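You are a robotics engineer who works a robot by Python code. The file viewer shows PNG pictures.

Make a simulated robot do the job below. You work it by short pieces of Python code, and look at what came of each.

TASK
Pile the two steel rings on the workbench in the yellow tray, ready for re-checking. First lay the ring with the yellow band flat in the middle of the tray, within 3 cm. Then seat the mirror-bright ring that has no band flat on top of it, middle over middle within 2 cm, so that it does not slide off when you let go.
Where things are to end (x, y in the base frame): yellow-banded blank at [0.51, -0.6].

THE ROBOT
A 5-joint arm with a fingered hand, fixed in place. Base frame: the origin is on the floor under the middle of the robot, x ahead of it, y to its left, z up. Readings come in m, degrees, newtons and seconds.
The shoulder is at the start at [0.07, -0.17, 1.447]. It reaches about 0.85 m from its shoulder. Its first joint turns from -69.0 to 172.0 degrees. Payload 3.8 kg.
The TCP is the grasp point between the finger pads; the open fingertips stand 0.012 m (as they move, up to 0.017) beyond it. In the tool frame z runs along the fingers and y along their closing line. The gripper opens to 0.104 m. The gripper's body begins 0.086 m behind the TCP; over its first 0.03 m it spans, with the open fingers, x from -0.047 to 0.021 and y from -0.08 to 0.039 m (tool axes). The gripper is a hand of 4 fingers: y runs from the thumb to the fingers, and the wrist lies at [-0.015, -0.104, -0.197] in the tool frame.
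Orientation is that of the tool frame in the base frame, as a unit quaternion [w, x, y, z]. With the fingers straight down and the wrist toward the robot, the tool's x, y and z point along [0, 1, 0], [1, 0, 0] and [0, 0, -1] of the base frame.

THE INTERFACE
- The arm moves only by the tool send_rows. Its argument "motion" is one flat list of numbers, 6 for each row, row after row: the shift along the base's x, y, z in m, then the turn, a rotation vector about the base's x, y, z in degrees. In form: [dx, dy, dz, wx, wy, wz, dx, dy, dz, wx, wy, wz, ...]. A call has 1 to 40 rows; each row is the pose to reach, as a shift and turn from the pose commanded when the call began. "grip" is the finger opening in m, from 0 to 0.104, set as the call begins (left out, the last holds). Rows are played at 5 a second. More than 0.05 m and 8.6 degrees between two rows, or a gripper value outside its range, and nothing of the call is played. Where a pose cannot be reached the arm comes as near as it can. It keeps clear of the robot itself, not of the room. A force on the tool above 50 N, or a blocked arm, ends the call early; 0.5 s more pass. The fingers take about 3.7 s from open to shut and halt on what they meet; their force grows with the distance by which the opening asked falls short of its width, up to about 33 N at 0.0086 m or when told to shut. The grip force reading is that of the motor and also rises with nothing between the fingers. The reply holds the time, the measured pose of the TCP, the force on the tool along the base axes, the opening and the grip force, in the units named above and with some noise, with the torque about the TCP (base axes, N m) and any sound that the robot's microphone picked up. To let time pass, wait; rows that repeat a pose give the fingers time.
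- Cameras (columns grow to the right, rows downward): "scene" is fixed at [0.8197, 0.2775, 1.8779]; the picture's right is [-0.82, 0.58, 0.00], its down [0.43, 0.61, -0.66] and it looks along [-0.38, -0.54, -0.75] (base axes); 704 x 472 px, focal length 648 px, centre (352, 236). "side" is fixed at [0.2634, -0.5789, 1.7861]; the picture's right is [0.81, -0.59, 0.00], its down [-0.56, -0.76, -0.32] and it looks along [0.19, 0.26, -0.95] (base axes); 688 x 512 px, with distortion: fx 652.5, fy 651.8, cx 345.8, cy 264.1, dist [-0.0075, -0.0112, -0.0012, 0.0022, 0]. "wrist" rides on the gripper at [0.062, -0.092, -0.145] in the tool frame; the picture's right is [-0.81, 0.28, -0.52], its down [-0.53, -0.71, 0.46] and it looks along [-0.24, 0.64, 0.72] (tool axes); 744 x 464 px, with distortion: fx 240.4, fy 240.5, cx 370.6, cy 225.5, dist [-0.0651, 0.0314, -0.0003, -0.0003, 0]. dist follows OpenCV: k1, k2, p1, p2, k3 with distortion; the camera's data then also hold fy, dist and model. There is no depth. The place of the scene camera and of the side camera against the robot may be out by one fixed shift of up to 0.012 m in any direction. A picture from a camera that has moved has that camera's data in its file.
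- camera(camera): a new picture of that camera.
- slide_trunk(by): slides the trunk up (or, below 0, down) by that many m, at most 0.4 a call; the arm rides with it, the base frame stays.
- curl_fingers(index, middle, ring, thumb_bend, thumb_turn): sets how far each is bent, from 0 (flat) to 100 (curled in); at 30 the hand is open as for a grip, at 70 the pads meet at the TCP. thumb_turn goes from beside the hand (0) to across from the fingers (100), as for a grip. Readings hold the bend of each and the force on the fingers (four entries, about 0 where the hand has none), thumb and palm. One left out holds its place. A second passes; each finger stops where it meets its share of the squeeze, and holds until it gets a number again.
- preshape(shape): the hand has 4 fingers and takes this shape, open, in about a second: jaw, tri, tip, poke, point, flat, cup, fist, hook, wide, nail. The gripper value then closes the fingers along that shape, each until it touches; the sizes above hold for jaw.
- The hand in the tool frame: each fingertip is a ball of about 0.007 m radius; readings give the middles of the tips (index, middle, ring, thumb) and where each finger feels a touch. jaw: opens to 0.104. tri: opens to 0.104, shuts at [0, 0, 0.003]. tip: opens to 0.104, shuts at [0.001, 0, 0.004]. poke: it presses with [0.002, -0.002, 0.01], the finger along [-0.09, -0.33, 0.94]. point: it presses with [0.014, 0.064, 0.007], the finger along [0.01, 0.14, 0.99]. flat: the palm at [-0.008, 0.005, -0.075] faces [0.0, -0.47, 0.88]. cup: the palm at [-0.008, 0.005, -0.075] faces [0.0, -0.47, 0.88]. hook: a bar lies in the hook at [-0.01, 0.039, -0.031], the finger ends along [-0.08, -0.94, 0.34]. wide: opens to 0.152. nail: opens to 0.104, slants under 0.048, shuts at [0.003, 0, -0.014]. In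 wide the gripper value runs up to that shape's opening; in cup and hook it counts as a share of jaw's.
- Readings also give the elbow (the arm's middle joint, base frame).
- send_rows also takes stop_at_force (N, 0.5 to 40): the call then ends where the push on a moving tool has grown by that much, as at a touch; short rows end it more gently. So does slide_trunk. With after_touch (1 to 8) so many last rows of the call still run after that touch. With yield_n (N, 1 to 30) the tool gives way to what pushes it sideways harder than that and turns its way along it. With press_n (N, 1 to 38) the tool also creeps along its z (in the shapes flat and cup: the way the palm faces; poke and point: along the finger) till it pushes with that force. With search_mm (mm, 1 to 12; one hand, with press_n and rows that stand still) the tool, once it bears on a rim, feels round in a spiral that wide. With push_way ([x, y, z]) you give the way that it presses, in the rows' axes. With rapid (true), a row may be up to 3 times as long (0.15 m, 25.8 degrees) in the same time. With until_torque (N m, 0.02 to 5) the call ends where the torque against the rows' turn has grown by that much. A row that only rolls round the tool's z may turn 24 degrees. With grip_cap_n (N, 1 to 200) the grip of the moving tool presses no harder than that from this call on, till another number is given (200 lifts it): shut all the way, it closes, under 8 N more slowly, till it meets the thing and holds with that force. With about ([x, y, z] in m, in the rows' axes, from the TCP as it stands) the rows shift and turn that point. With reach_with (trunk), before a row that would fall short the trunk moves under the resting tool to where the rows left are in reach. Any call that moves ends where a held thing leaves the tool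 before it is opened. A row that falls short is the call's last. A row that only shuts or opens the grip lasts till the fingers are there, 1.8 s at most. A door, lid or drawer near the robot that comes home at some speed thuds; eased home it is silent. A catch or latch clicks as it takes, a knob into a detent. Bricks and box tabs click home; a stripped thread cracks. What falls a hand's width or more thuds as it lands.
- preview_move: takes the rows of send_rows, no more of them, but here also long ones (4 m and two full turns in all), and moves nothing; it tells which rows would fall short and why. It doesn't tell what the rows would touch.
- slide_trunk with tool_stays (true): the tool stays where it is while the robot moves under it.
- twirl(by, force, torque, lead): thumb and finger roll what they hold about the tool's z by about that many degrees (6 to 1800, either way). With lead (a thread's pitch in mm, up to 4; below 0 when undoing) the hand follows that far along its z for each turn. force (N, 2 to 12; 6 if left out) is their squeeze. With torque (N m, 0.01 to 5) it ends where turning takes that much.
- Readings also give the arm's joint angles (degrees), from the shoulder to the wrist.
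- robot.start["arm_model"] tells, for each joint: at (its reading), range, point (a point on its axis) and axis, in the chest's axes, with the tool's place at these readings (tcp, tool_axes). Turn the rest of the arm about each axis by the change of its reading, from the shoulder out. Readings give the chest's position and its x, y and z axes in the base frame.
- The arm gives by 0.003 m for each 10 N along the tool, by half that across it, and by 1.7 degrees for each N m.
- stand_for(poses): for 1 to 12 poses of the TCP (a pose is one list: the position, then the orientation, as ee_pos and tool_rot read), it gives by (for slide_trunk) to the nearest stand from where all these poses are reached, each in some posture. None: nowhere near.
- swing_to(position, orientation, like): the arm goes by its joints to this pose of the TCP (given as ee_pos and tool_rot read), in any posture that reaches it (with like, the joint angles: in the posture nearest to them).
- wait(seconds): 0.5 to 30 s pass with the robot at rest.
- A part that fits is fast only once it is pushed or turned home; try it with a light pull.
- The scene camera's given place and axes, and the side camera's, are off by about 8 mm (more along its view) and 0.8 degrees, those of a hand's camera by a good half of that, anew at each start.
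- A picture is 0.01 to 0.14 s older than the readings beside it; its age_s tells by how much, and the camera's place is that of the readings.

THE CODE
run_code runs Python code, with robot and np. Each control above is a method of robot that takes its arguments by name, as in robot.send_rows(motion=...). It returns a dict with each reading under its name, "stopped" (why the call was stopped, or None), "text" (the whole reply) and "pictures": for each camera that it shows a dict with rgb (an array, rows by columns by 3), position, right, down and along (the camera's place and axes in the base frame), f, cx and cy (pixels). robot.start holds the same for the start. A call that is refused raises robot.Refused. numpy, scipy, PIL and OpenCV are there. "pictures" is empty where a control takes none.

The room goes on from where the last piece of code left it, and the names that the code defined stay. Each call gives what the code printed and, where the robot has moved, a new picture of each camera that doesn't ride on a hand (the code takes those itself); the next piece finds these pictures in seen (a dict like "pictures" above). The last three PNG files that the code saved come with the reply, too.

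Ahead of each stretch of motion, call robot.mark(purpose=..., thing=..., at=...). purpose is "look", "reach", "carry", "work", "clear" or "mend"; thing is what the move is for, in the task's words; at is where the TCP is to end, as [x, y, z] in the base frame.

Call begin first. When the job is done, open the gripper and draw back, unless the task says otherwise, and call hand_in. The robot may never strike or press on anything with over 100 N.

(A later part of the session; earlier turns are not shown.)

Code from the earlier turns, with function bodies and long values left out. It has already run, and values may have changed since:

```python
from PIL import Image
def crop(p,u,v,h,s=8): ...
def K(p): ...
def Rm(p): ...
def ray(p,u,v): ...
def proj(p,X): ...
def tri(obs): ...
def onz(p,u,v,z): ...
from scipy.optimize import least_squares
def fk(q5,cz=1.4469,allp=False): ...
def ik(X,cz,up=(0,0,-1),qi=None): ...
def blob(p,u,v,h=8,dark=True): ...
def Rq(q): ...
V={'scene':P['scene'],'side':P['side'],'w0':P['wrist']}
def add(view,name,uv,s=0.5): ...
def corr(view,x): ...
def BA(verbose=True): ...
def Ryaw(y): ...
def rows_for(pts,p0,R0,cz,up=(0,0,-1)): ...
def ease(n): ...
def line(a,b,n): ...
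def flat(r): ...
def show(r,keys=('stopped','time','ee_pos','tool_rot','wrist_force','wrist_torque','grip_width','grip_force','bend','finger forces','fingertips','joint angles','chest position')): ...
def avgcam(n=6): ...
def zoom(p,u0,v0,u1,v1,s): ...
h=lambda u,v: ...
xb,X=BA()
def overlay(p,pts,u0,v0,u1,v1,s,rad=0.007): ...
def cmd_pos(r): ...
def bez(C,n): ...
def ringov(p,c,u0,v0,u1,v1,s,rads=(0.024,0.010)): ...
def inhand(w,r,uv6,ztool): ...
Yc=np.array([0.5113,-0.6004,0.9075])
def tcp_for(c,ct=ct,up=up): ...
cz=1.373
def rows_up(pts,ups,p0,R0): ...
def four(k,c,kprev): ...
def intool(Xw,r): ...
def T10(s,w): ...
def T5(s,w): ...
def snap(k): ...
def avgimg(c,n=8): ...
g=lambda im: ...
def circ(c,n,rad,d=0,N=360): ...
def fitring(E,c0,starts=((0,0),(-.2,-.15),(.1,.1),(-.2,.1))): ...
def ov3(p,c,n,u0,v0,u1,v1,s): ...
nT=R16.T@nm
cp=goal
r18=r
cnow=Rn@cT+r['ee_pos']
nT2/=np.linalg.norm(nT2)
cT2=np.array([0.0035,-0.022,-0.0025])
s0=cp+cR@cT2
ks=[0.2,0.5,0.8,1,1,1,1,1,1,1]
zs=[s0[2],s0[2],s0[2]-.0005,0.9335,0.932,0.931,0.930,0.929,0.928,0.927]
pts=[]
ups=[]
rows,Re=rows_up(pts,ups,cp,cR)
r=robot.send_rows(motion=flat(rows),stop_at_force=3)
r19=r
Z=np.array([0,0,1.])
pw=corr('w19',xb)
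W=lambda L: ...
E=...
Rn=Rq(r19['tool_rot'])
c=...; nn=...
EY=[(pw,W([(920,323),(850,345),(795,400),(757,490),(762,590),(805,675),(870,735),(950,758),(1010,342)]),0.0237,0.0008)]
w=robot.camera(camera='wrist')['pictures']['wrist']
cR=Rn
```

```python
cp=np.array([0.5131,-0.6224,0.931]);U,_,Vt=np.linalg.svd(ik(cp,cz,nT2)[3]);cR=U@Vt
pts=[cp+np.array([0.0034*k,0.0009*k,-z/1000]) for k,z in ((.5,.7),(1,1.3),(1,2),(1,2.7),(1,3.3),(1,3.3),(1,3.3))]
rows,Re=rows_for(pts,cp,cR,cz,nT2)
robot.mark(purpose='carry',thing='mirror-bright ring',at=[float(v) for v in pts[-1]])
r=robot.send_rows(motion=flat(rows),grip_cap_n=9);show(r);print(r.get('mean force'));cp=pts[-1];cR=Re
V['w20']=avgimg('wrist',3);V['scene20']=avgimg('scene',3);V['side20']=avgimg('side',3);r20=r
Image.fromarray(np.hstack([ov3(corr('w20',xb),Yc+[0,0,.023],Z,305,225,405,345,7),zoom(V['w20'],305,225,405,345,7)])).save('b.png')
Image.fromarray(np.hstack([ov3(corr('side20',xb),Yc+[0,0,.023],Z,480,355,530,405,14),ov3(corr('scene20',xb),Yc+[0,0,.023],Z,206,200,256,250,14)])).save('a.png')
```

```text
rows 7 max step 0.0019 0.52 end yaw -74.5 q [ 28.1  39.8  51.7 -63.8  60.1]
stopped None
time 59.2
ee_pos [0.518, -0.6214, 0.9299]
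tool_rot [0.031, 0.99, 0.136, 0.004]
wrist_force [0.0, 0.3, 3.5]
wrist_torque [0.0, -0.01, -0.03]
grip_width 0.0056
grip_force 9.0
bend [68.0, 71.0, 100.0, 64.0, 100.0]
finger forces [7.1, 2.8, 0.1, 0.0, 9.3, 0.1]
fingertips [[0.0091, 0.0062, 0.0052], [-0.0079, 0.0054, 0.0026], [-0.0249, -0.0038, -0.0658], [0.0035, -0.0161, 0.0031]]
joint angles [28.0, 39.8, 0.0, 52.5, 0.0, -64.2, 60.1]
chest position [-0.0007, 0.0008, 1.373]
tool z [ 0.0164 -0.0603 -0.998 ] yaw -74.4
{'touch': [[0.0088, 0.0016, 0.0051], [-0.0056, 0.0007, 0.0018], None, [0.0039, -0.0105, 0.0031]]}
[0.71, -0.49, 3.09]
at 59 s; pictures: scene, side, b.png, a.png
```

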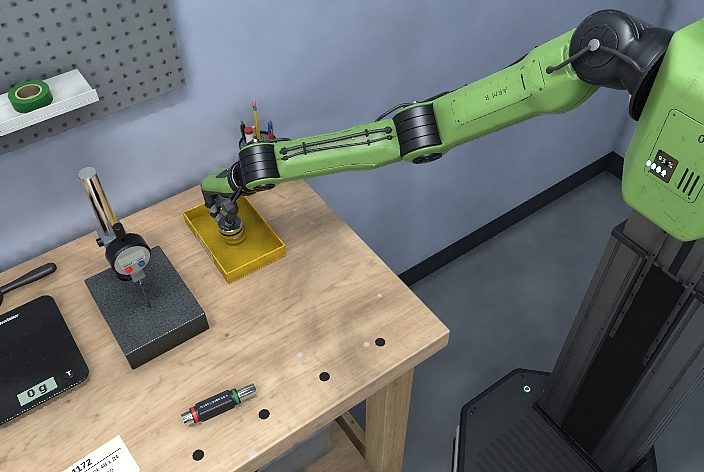

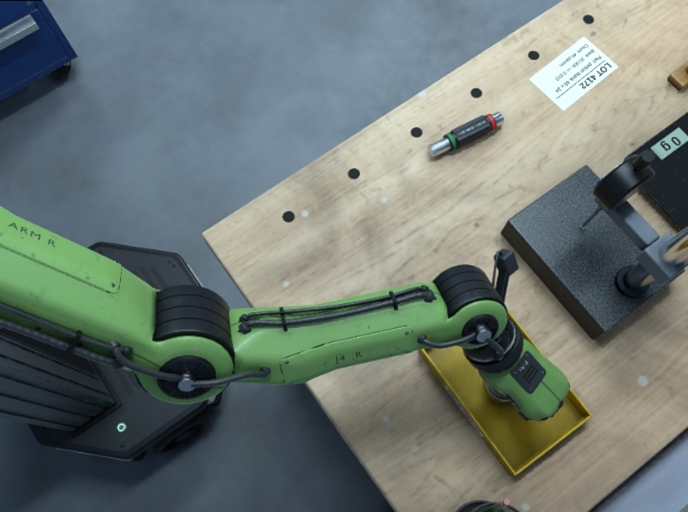

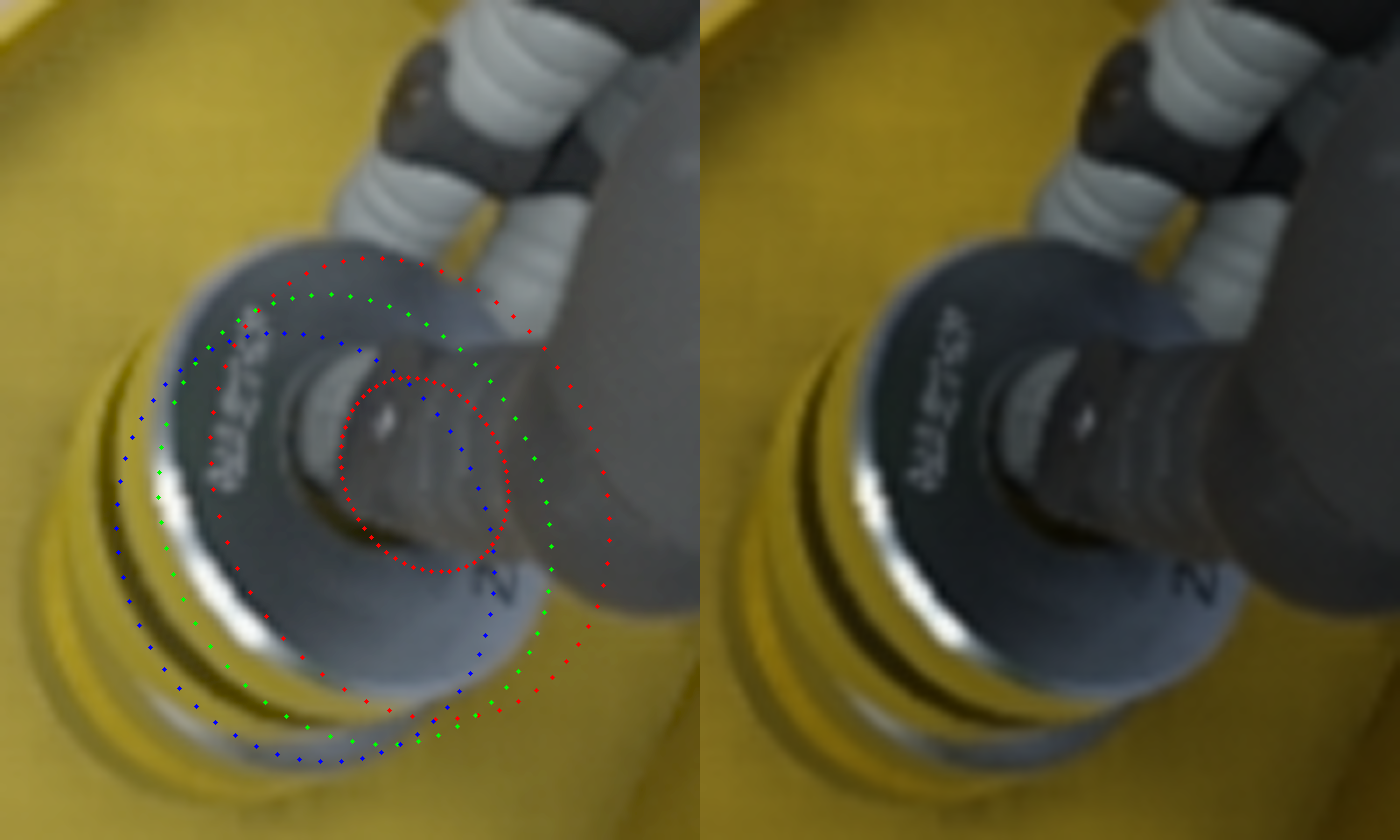

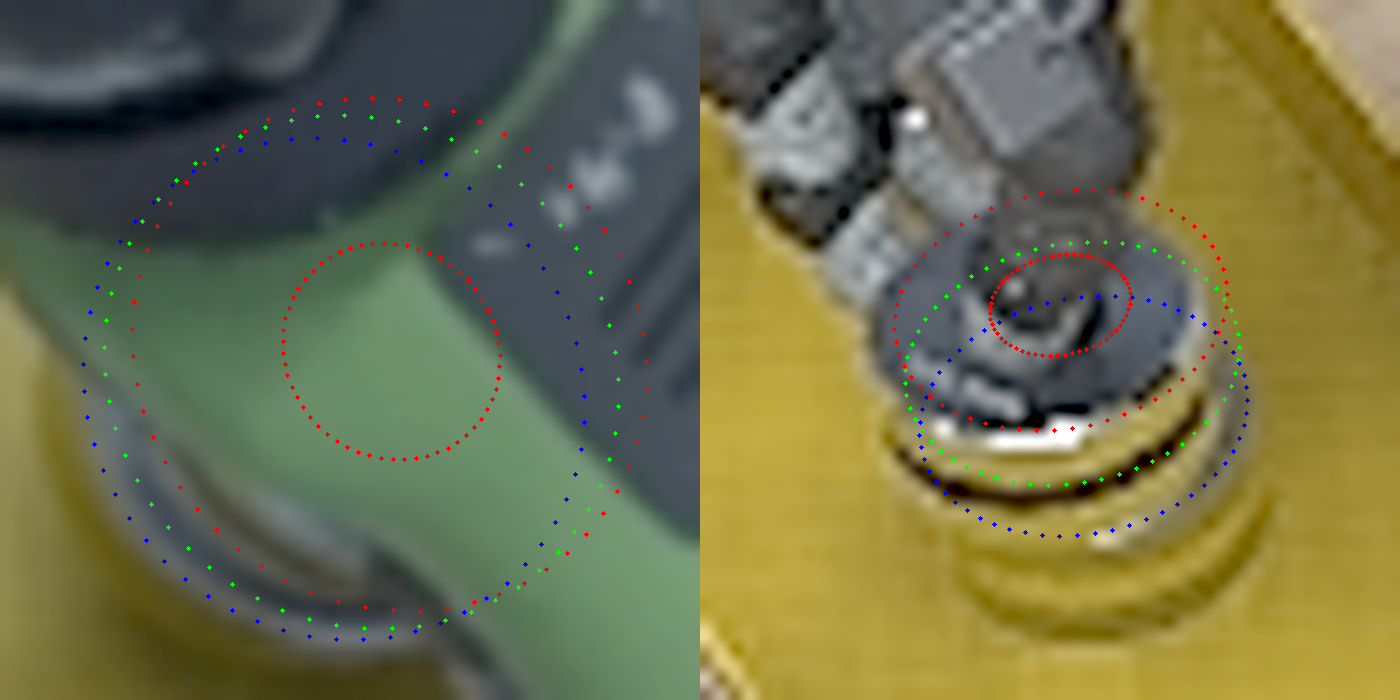

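```python
pts=[cp+np.array([-0.0034*k,-0.0009*k,0.0006*k]) for k in (.4,.8,1,1,1)]
rows,Re=rows_for(pts,cp,cR,cz,nT2)
robot.mark(purpose='clear',thing='mirror-bright ring',at=[0.46,-0.40,1.02])
r=robot.send_rows(motion=flat(rows),grip=0.024);show(r);print(r.get('mean force'));cp=pts[-1];cR=Re
V['w21']=avgimg('wrist',3);V['scene21']=avgimg('scene',3);V['side21']=avgimg('side',3);r21=r
Image.fromarray(np.hstack([ov3(corr('w21',xb),Yc+[0,0,.023],Z,305,225,405,325,7),ov3(corr('scene21',xb),Yc+[0,0,.023],Z,206,200,256,250,14)])).save('a.png')
```

```text
rows 5 max step 0.0014 0.38 end yaw -75.4 q [ 27.6  40.   52.4 -64.6  61.1]
stopped None
time 60.7
ee_pos [0.5138, -0.6214, 0.9277]
tool_rot [0.031, 0.991, 0.132, 0.004]
wrist_force [-0.3, -0.4, 0.5]
wrist_torque [0.02, 0.01, -0.05]
grip_width 0.0303
grip_force 0.0
bend [61.0, 61.0, 95.0, 58.0, 100.0]
finger forces [0.0, 0.1, 0.0, 0.0, 1.6, 0.0]
fingertips [[0.0092, 0.02, 0.0042], [-0.0092, 0.0181, 0.0042], [-0.0249, -0.0075, -0.0555], [-0.0012, -0.027, 0.0031]]
joint angles [27.5, 40.0, 0.0, 52.8, 0.0, -64.4, 60.9]
chest position [-0.0004, 0.0004, 1.373]
tool z [ 0.0161 -0.0604 -0.998 ] yaw -74.8
{'touch': [None, None, None, [-0.003, -0.0331, -0.0028]]}
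[1.0, -0.62, 0.54]
at 61 s; pictures: scene, side, a.png
```

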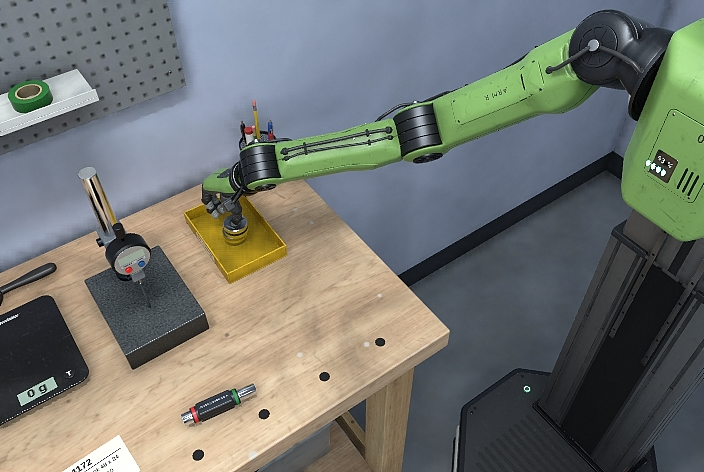

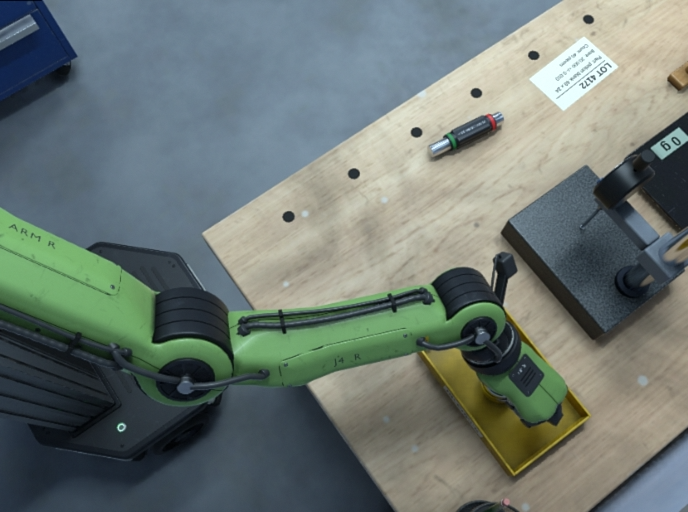

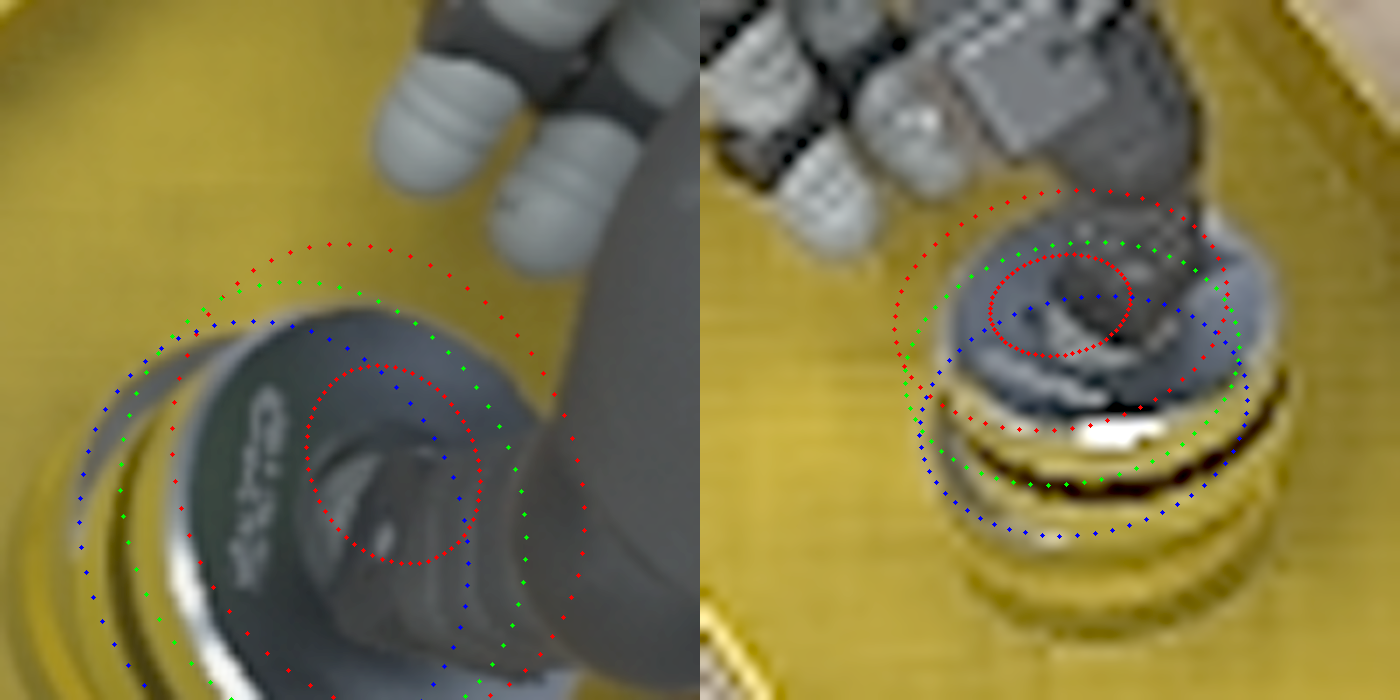

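```python
pts=[cp+np.array([0,0,d/1000]) for d in (2,6,12,20,30)]
rows,Re=rows_for(pts,cp,cR,cz,nT2)
r=robot.send_rows(motion=flat(rows));show(r);cp=pts[-1];cR=Re
V['w22']=avgimg('wrist',3)
if r['stopped'] is None and max(r['finger forces'])<0.6:
    goal=np.array([0.48,-0.44,1.02]);n=10
    pts=bez([cp,[*cp[:2],1.0],goal],n)
    rows,Re=rows_up(pts,[nT2*(1-k)+np.array([0,0,-1.])*k for k in ease(n)],cp,cR)
    assert 'every row is in reach' in robot.preview_move(motion=flat(rows))['text']
    robot.mark(purpose='clear',thing='mirror-bright ring',at=[float(v) for v in goal])
    r=robot.send_rows(motion=flat(rows),grip=0.08);show(r);cp=goal;cR=Re
V['w23']=avgimg('wrist',3);V['scene23']=avgimg('scene',3);V['side23']=avgimg('side',3)
Image.fromarray(np.hstack([zoom(V['side23'],478,353,538,413,11),zoom(V['scene23'],204,198,264,258,11)])).save('a.png')
Image.fromarray(np.hstack([ov3(corr('w22',xb),Yc+[0,0,.023],Z,295,240,395,340,7),ov3(corr('side23',xb),Yc+[0,0,.023],Z,484,355,534,405,14)])).save('b.png')
```

```text
rows 5 max step 0.01 1.13 end yaw -79.0 q [ 28.4  41.2  56.9 -71.7  63. ]
stopped None
time 62.4
ee_pos [0.5139, -0.6227, 0.959]
tool_rot [0.032, 0.994, 0.1, 0.001]
wrist_force [0.3, -0.3, -0.1]
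wrist_torque [0.03, -0.02, 0.01]
grip_width 0.0252
grip_force 0.1
bend [61.0, 61.0, 95.0, 60.0, 100.0]
finger forces [0.1, 0.1, 0.0, 0.0, 0.0, 0.0]
fingertips [[0.0094, 0.0184, 0.0039], [-0.0078, 0.0191, 0.0036], [-0.0249, -0.0075, -0.0555], [0.0003, -0.0204, 0.0029]]
joint angles [28.2, 41.3, 0.0, 57.4, 0.0, -71.6, 62.9]
chest position [-0.0005, 0.0005, 1.373]
tool z [ 0.0084 -0.0635 -0.9979] yaw -78.5
{}
rows 10 0.0287 2.8
stopped None
time 65.0
ee_pos [0.4806, -0.4407, 1.0195]
tool_rot [0.0, 0.989, 0.145, -0.002]
wrist_force [0.5, -0.6, 0.2]
wrist_torque [-0.04, 0.02, 0.02]
grip_width 0.0801
grip_force 0.2
bend [39.0, 39.0, 95.0, 39.0, 99.0]
finger forces [0.1, 0.1, 0.0, 0.1, 0.0, 0.0]
fingertips [[0.0095, 0.0475, 0.0037], [-0.0083, 0.0466, 0.0045], [-0.0249, -0.0075, -0.0555], [0.0004, -0.0478, 0.0032]]
joint angles [15.5, 35.2, 0.0, 103.4, 0.0, -106.3, 67.4]
chest position [-0.0004, 0.0003, 1.373]
tool z [-4.e-03 -6.e-04 -1.e+00] yaw -73.3
{}
at 65 s; pictures: scene, side, a.png, b.png
```

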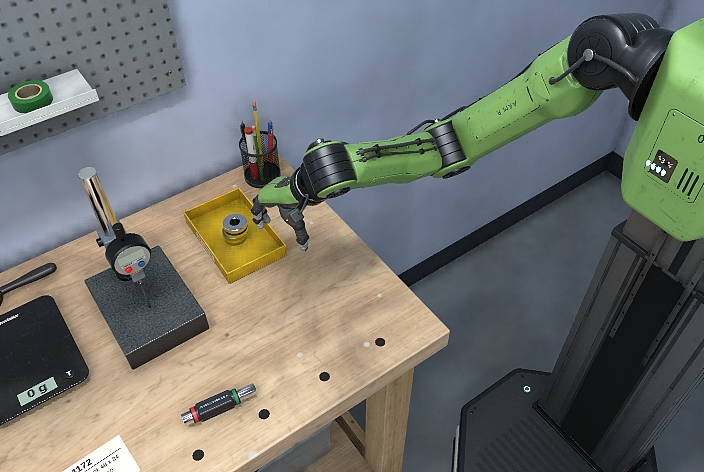

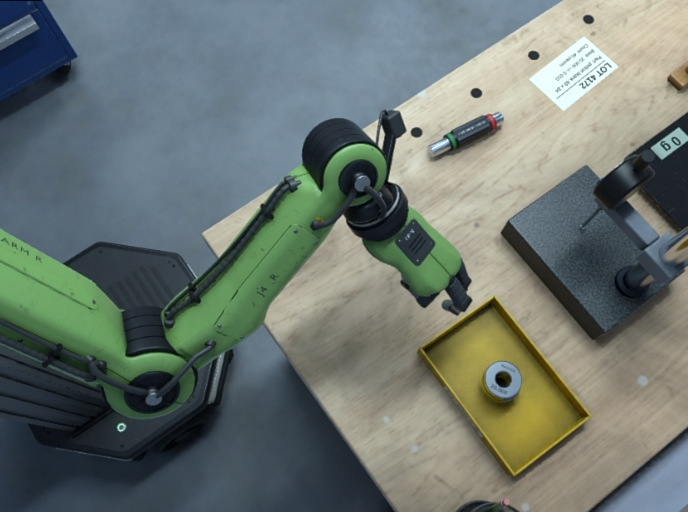

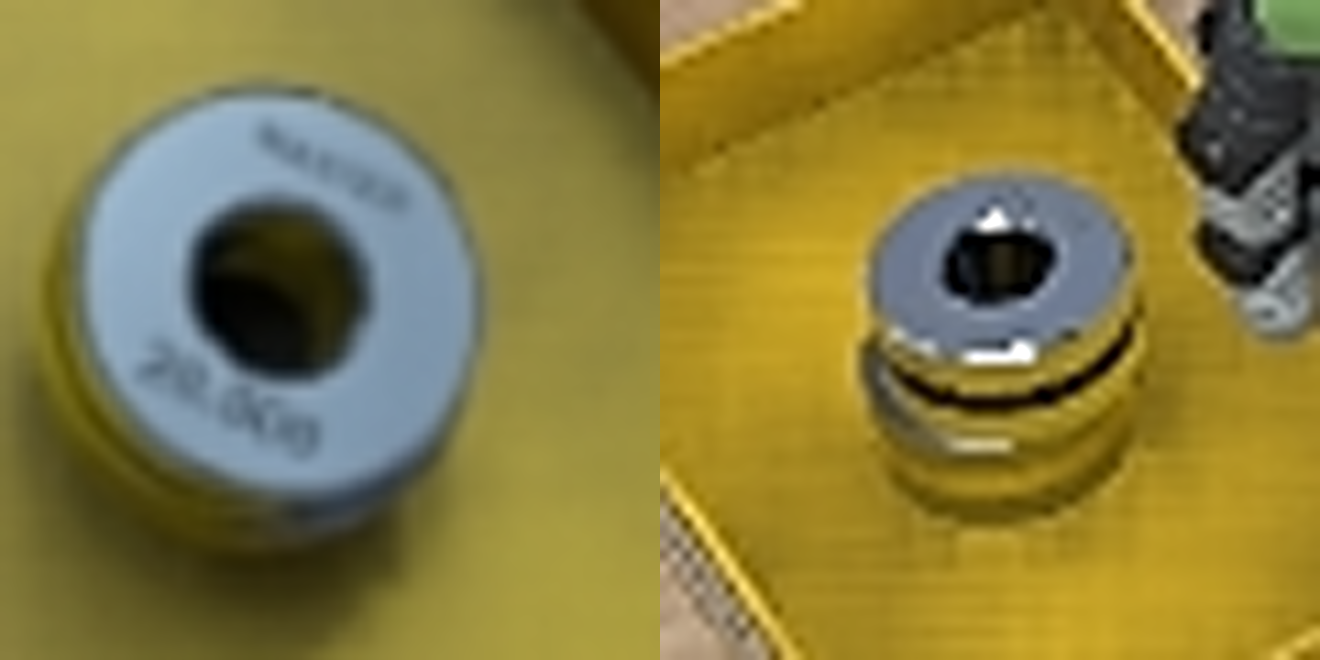

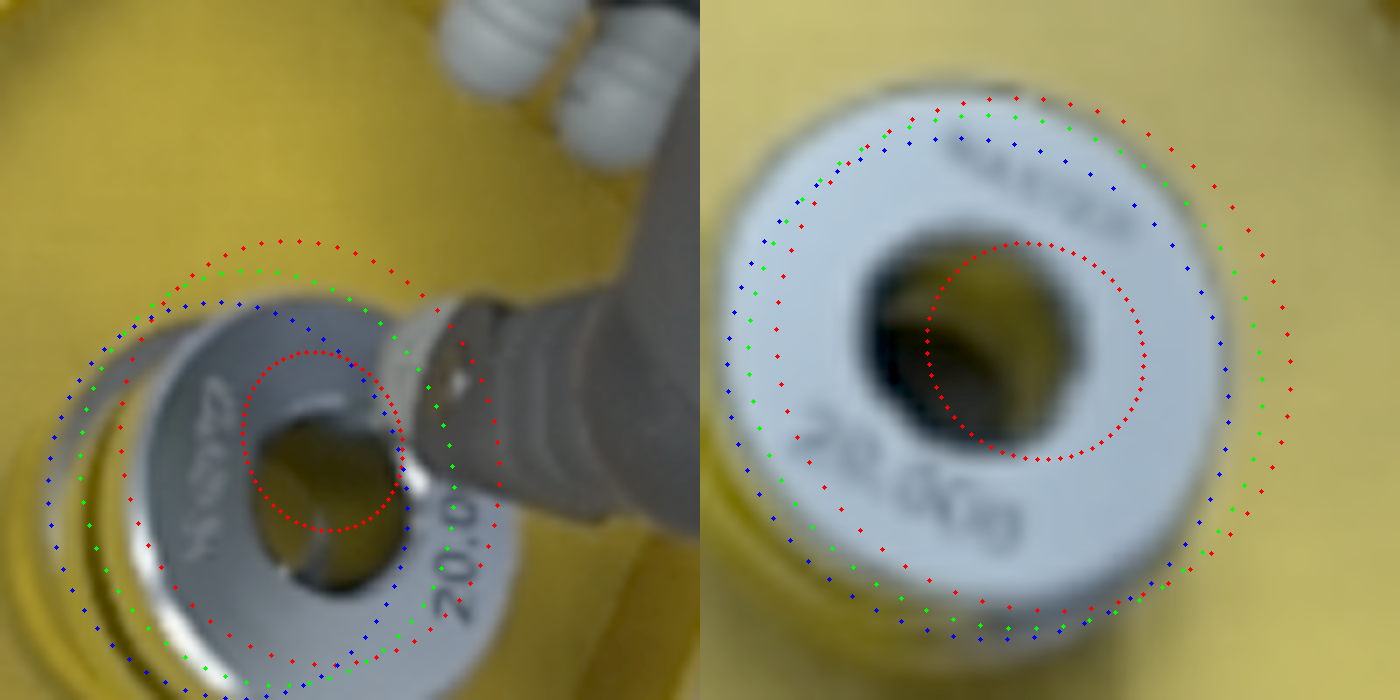

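```python
r=robot.wait(seconds=2)
V['scene24']=avgimg('scene',4);V['side24']=avgimg('side',4)
cs,cd=corr('scene24',xb),corr('side24',xb)
Bf,e=tri([(cd,478+279/11-.5,353+288/11-.5),(cs,204+(999-660)/11-.5,198+263/11-.5)]);print('bright top',Bf,e)
uv=(np.array([(888,478),(930,508),(990,520),(1050,508),(1100,478),(1128,440)])-[660,0])/11-.5+[204,198]
def res(x):
    C=proj(cs,circ(np.r_[x,0.884],Z,0.024));return [np.linalg.norm(C-q,axis=1).min() for q in uv]
Yf=least_squares(res,[0.511,-0.599],x_scale=.001,diff_step=1e-4).x;print('yellow',Yf,'offset',np.linalg.norm(Yf-Bf[:2]))
a=np.hstack([ov3(cs,np.r_[Yf,0.9075],Z,204,198,264,258,11),ov3(cs,Bf,Z,204,198,264,258,11)])
Image.fromarray(a).save('a.png')
Image.fromarray(((V['scene24']['rgb'].astype(int)+V['scene']['rgb'])//2).astype(np.uint8)).resize((1408,944)).save('b.png')
```

```text
bright top [ 0.50684427 -0.59587233  0.93133824] [np.float64(0.0001894155171081764), np.float64(0.00018941551710812015)]
yellow [ 0.51002821 -0.60206658] offset 0.006964638886222996
at 67 s; pictures: scene, side, a.png, b.png
```

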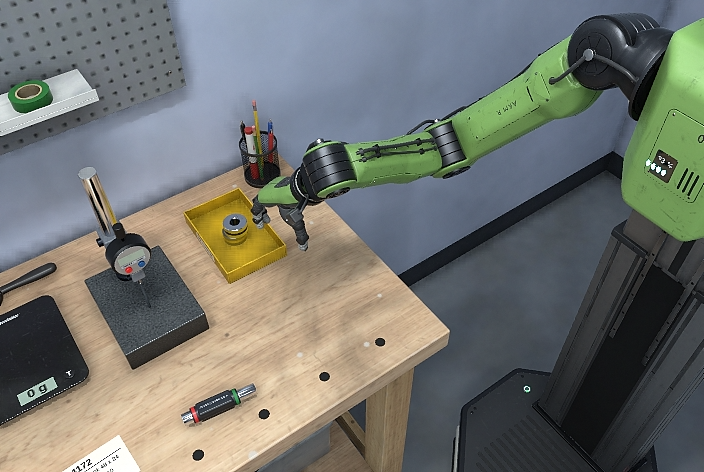

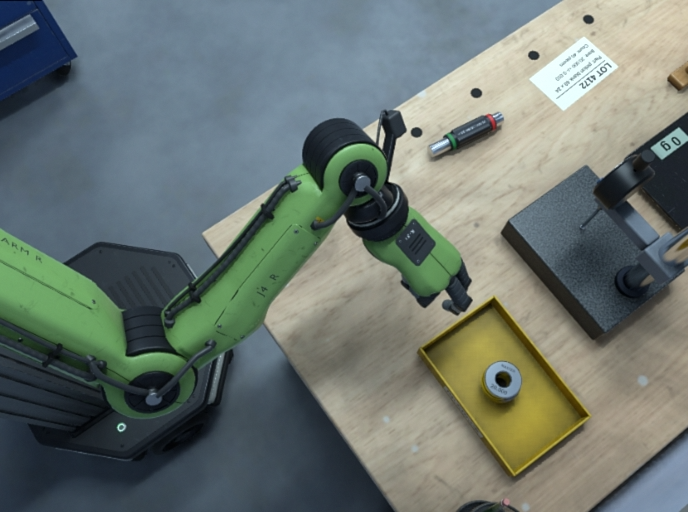

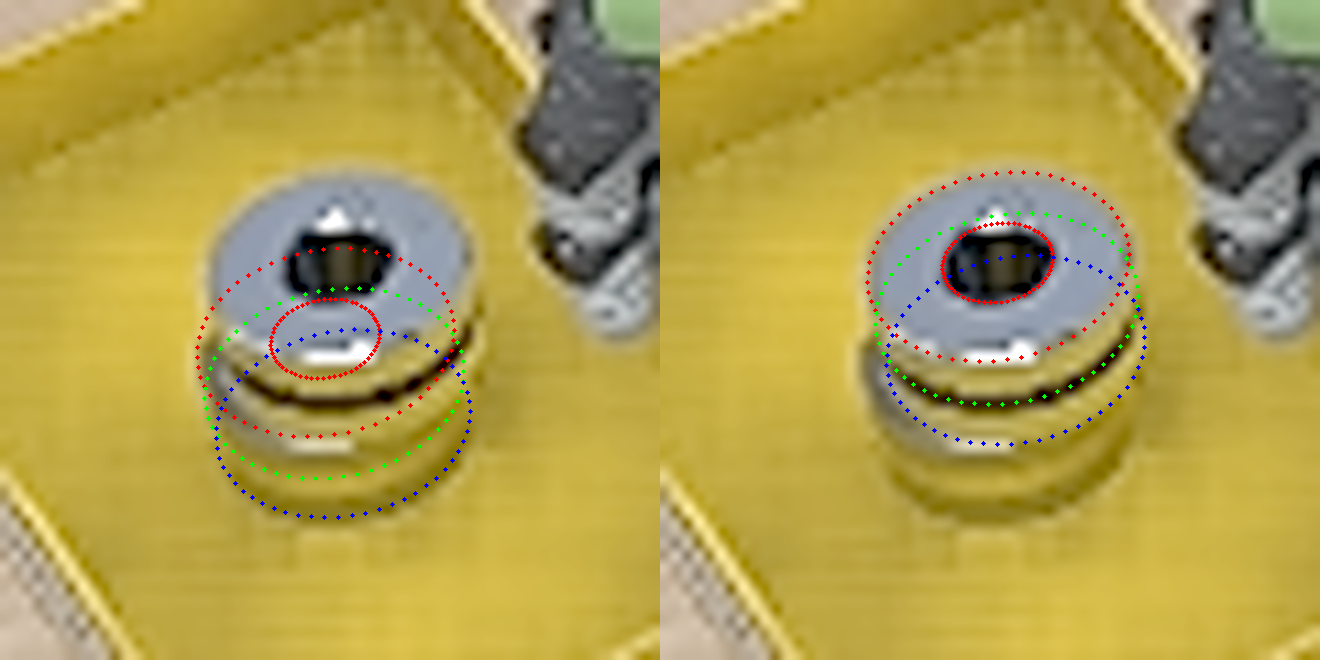

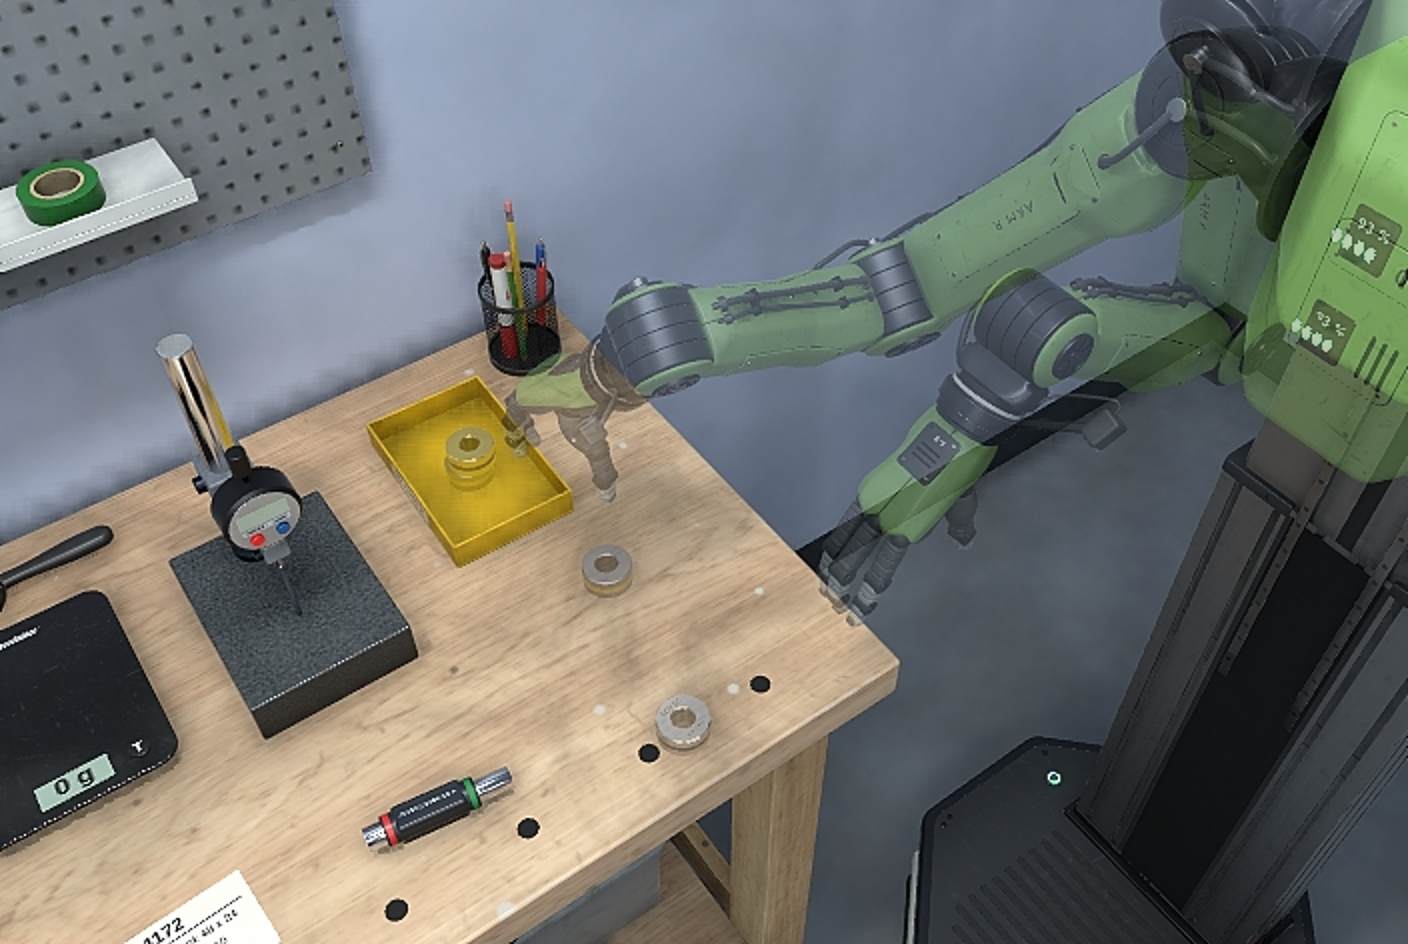

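Request:
hand_in()

```text
Handed in.
```

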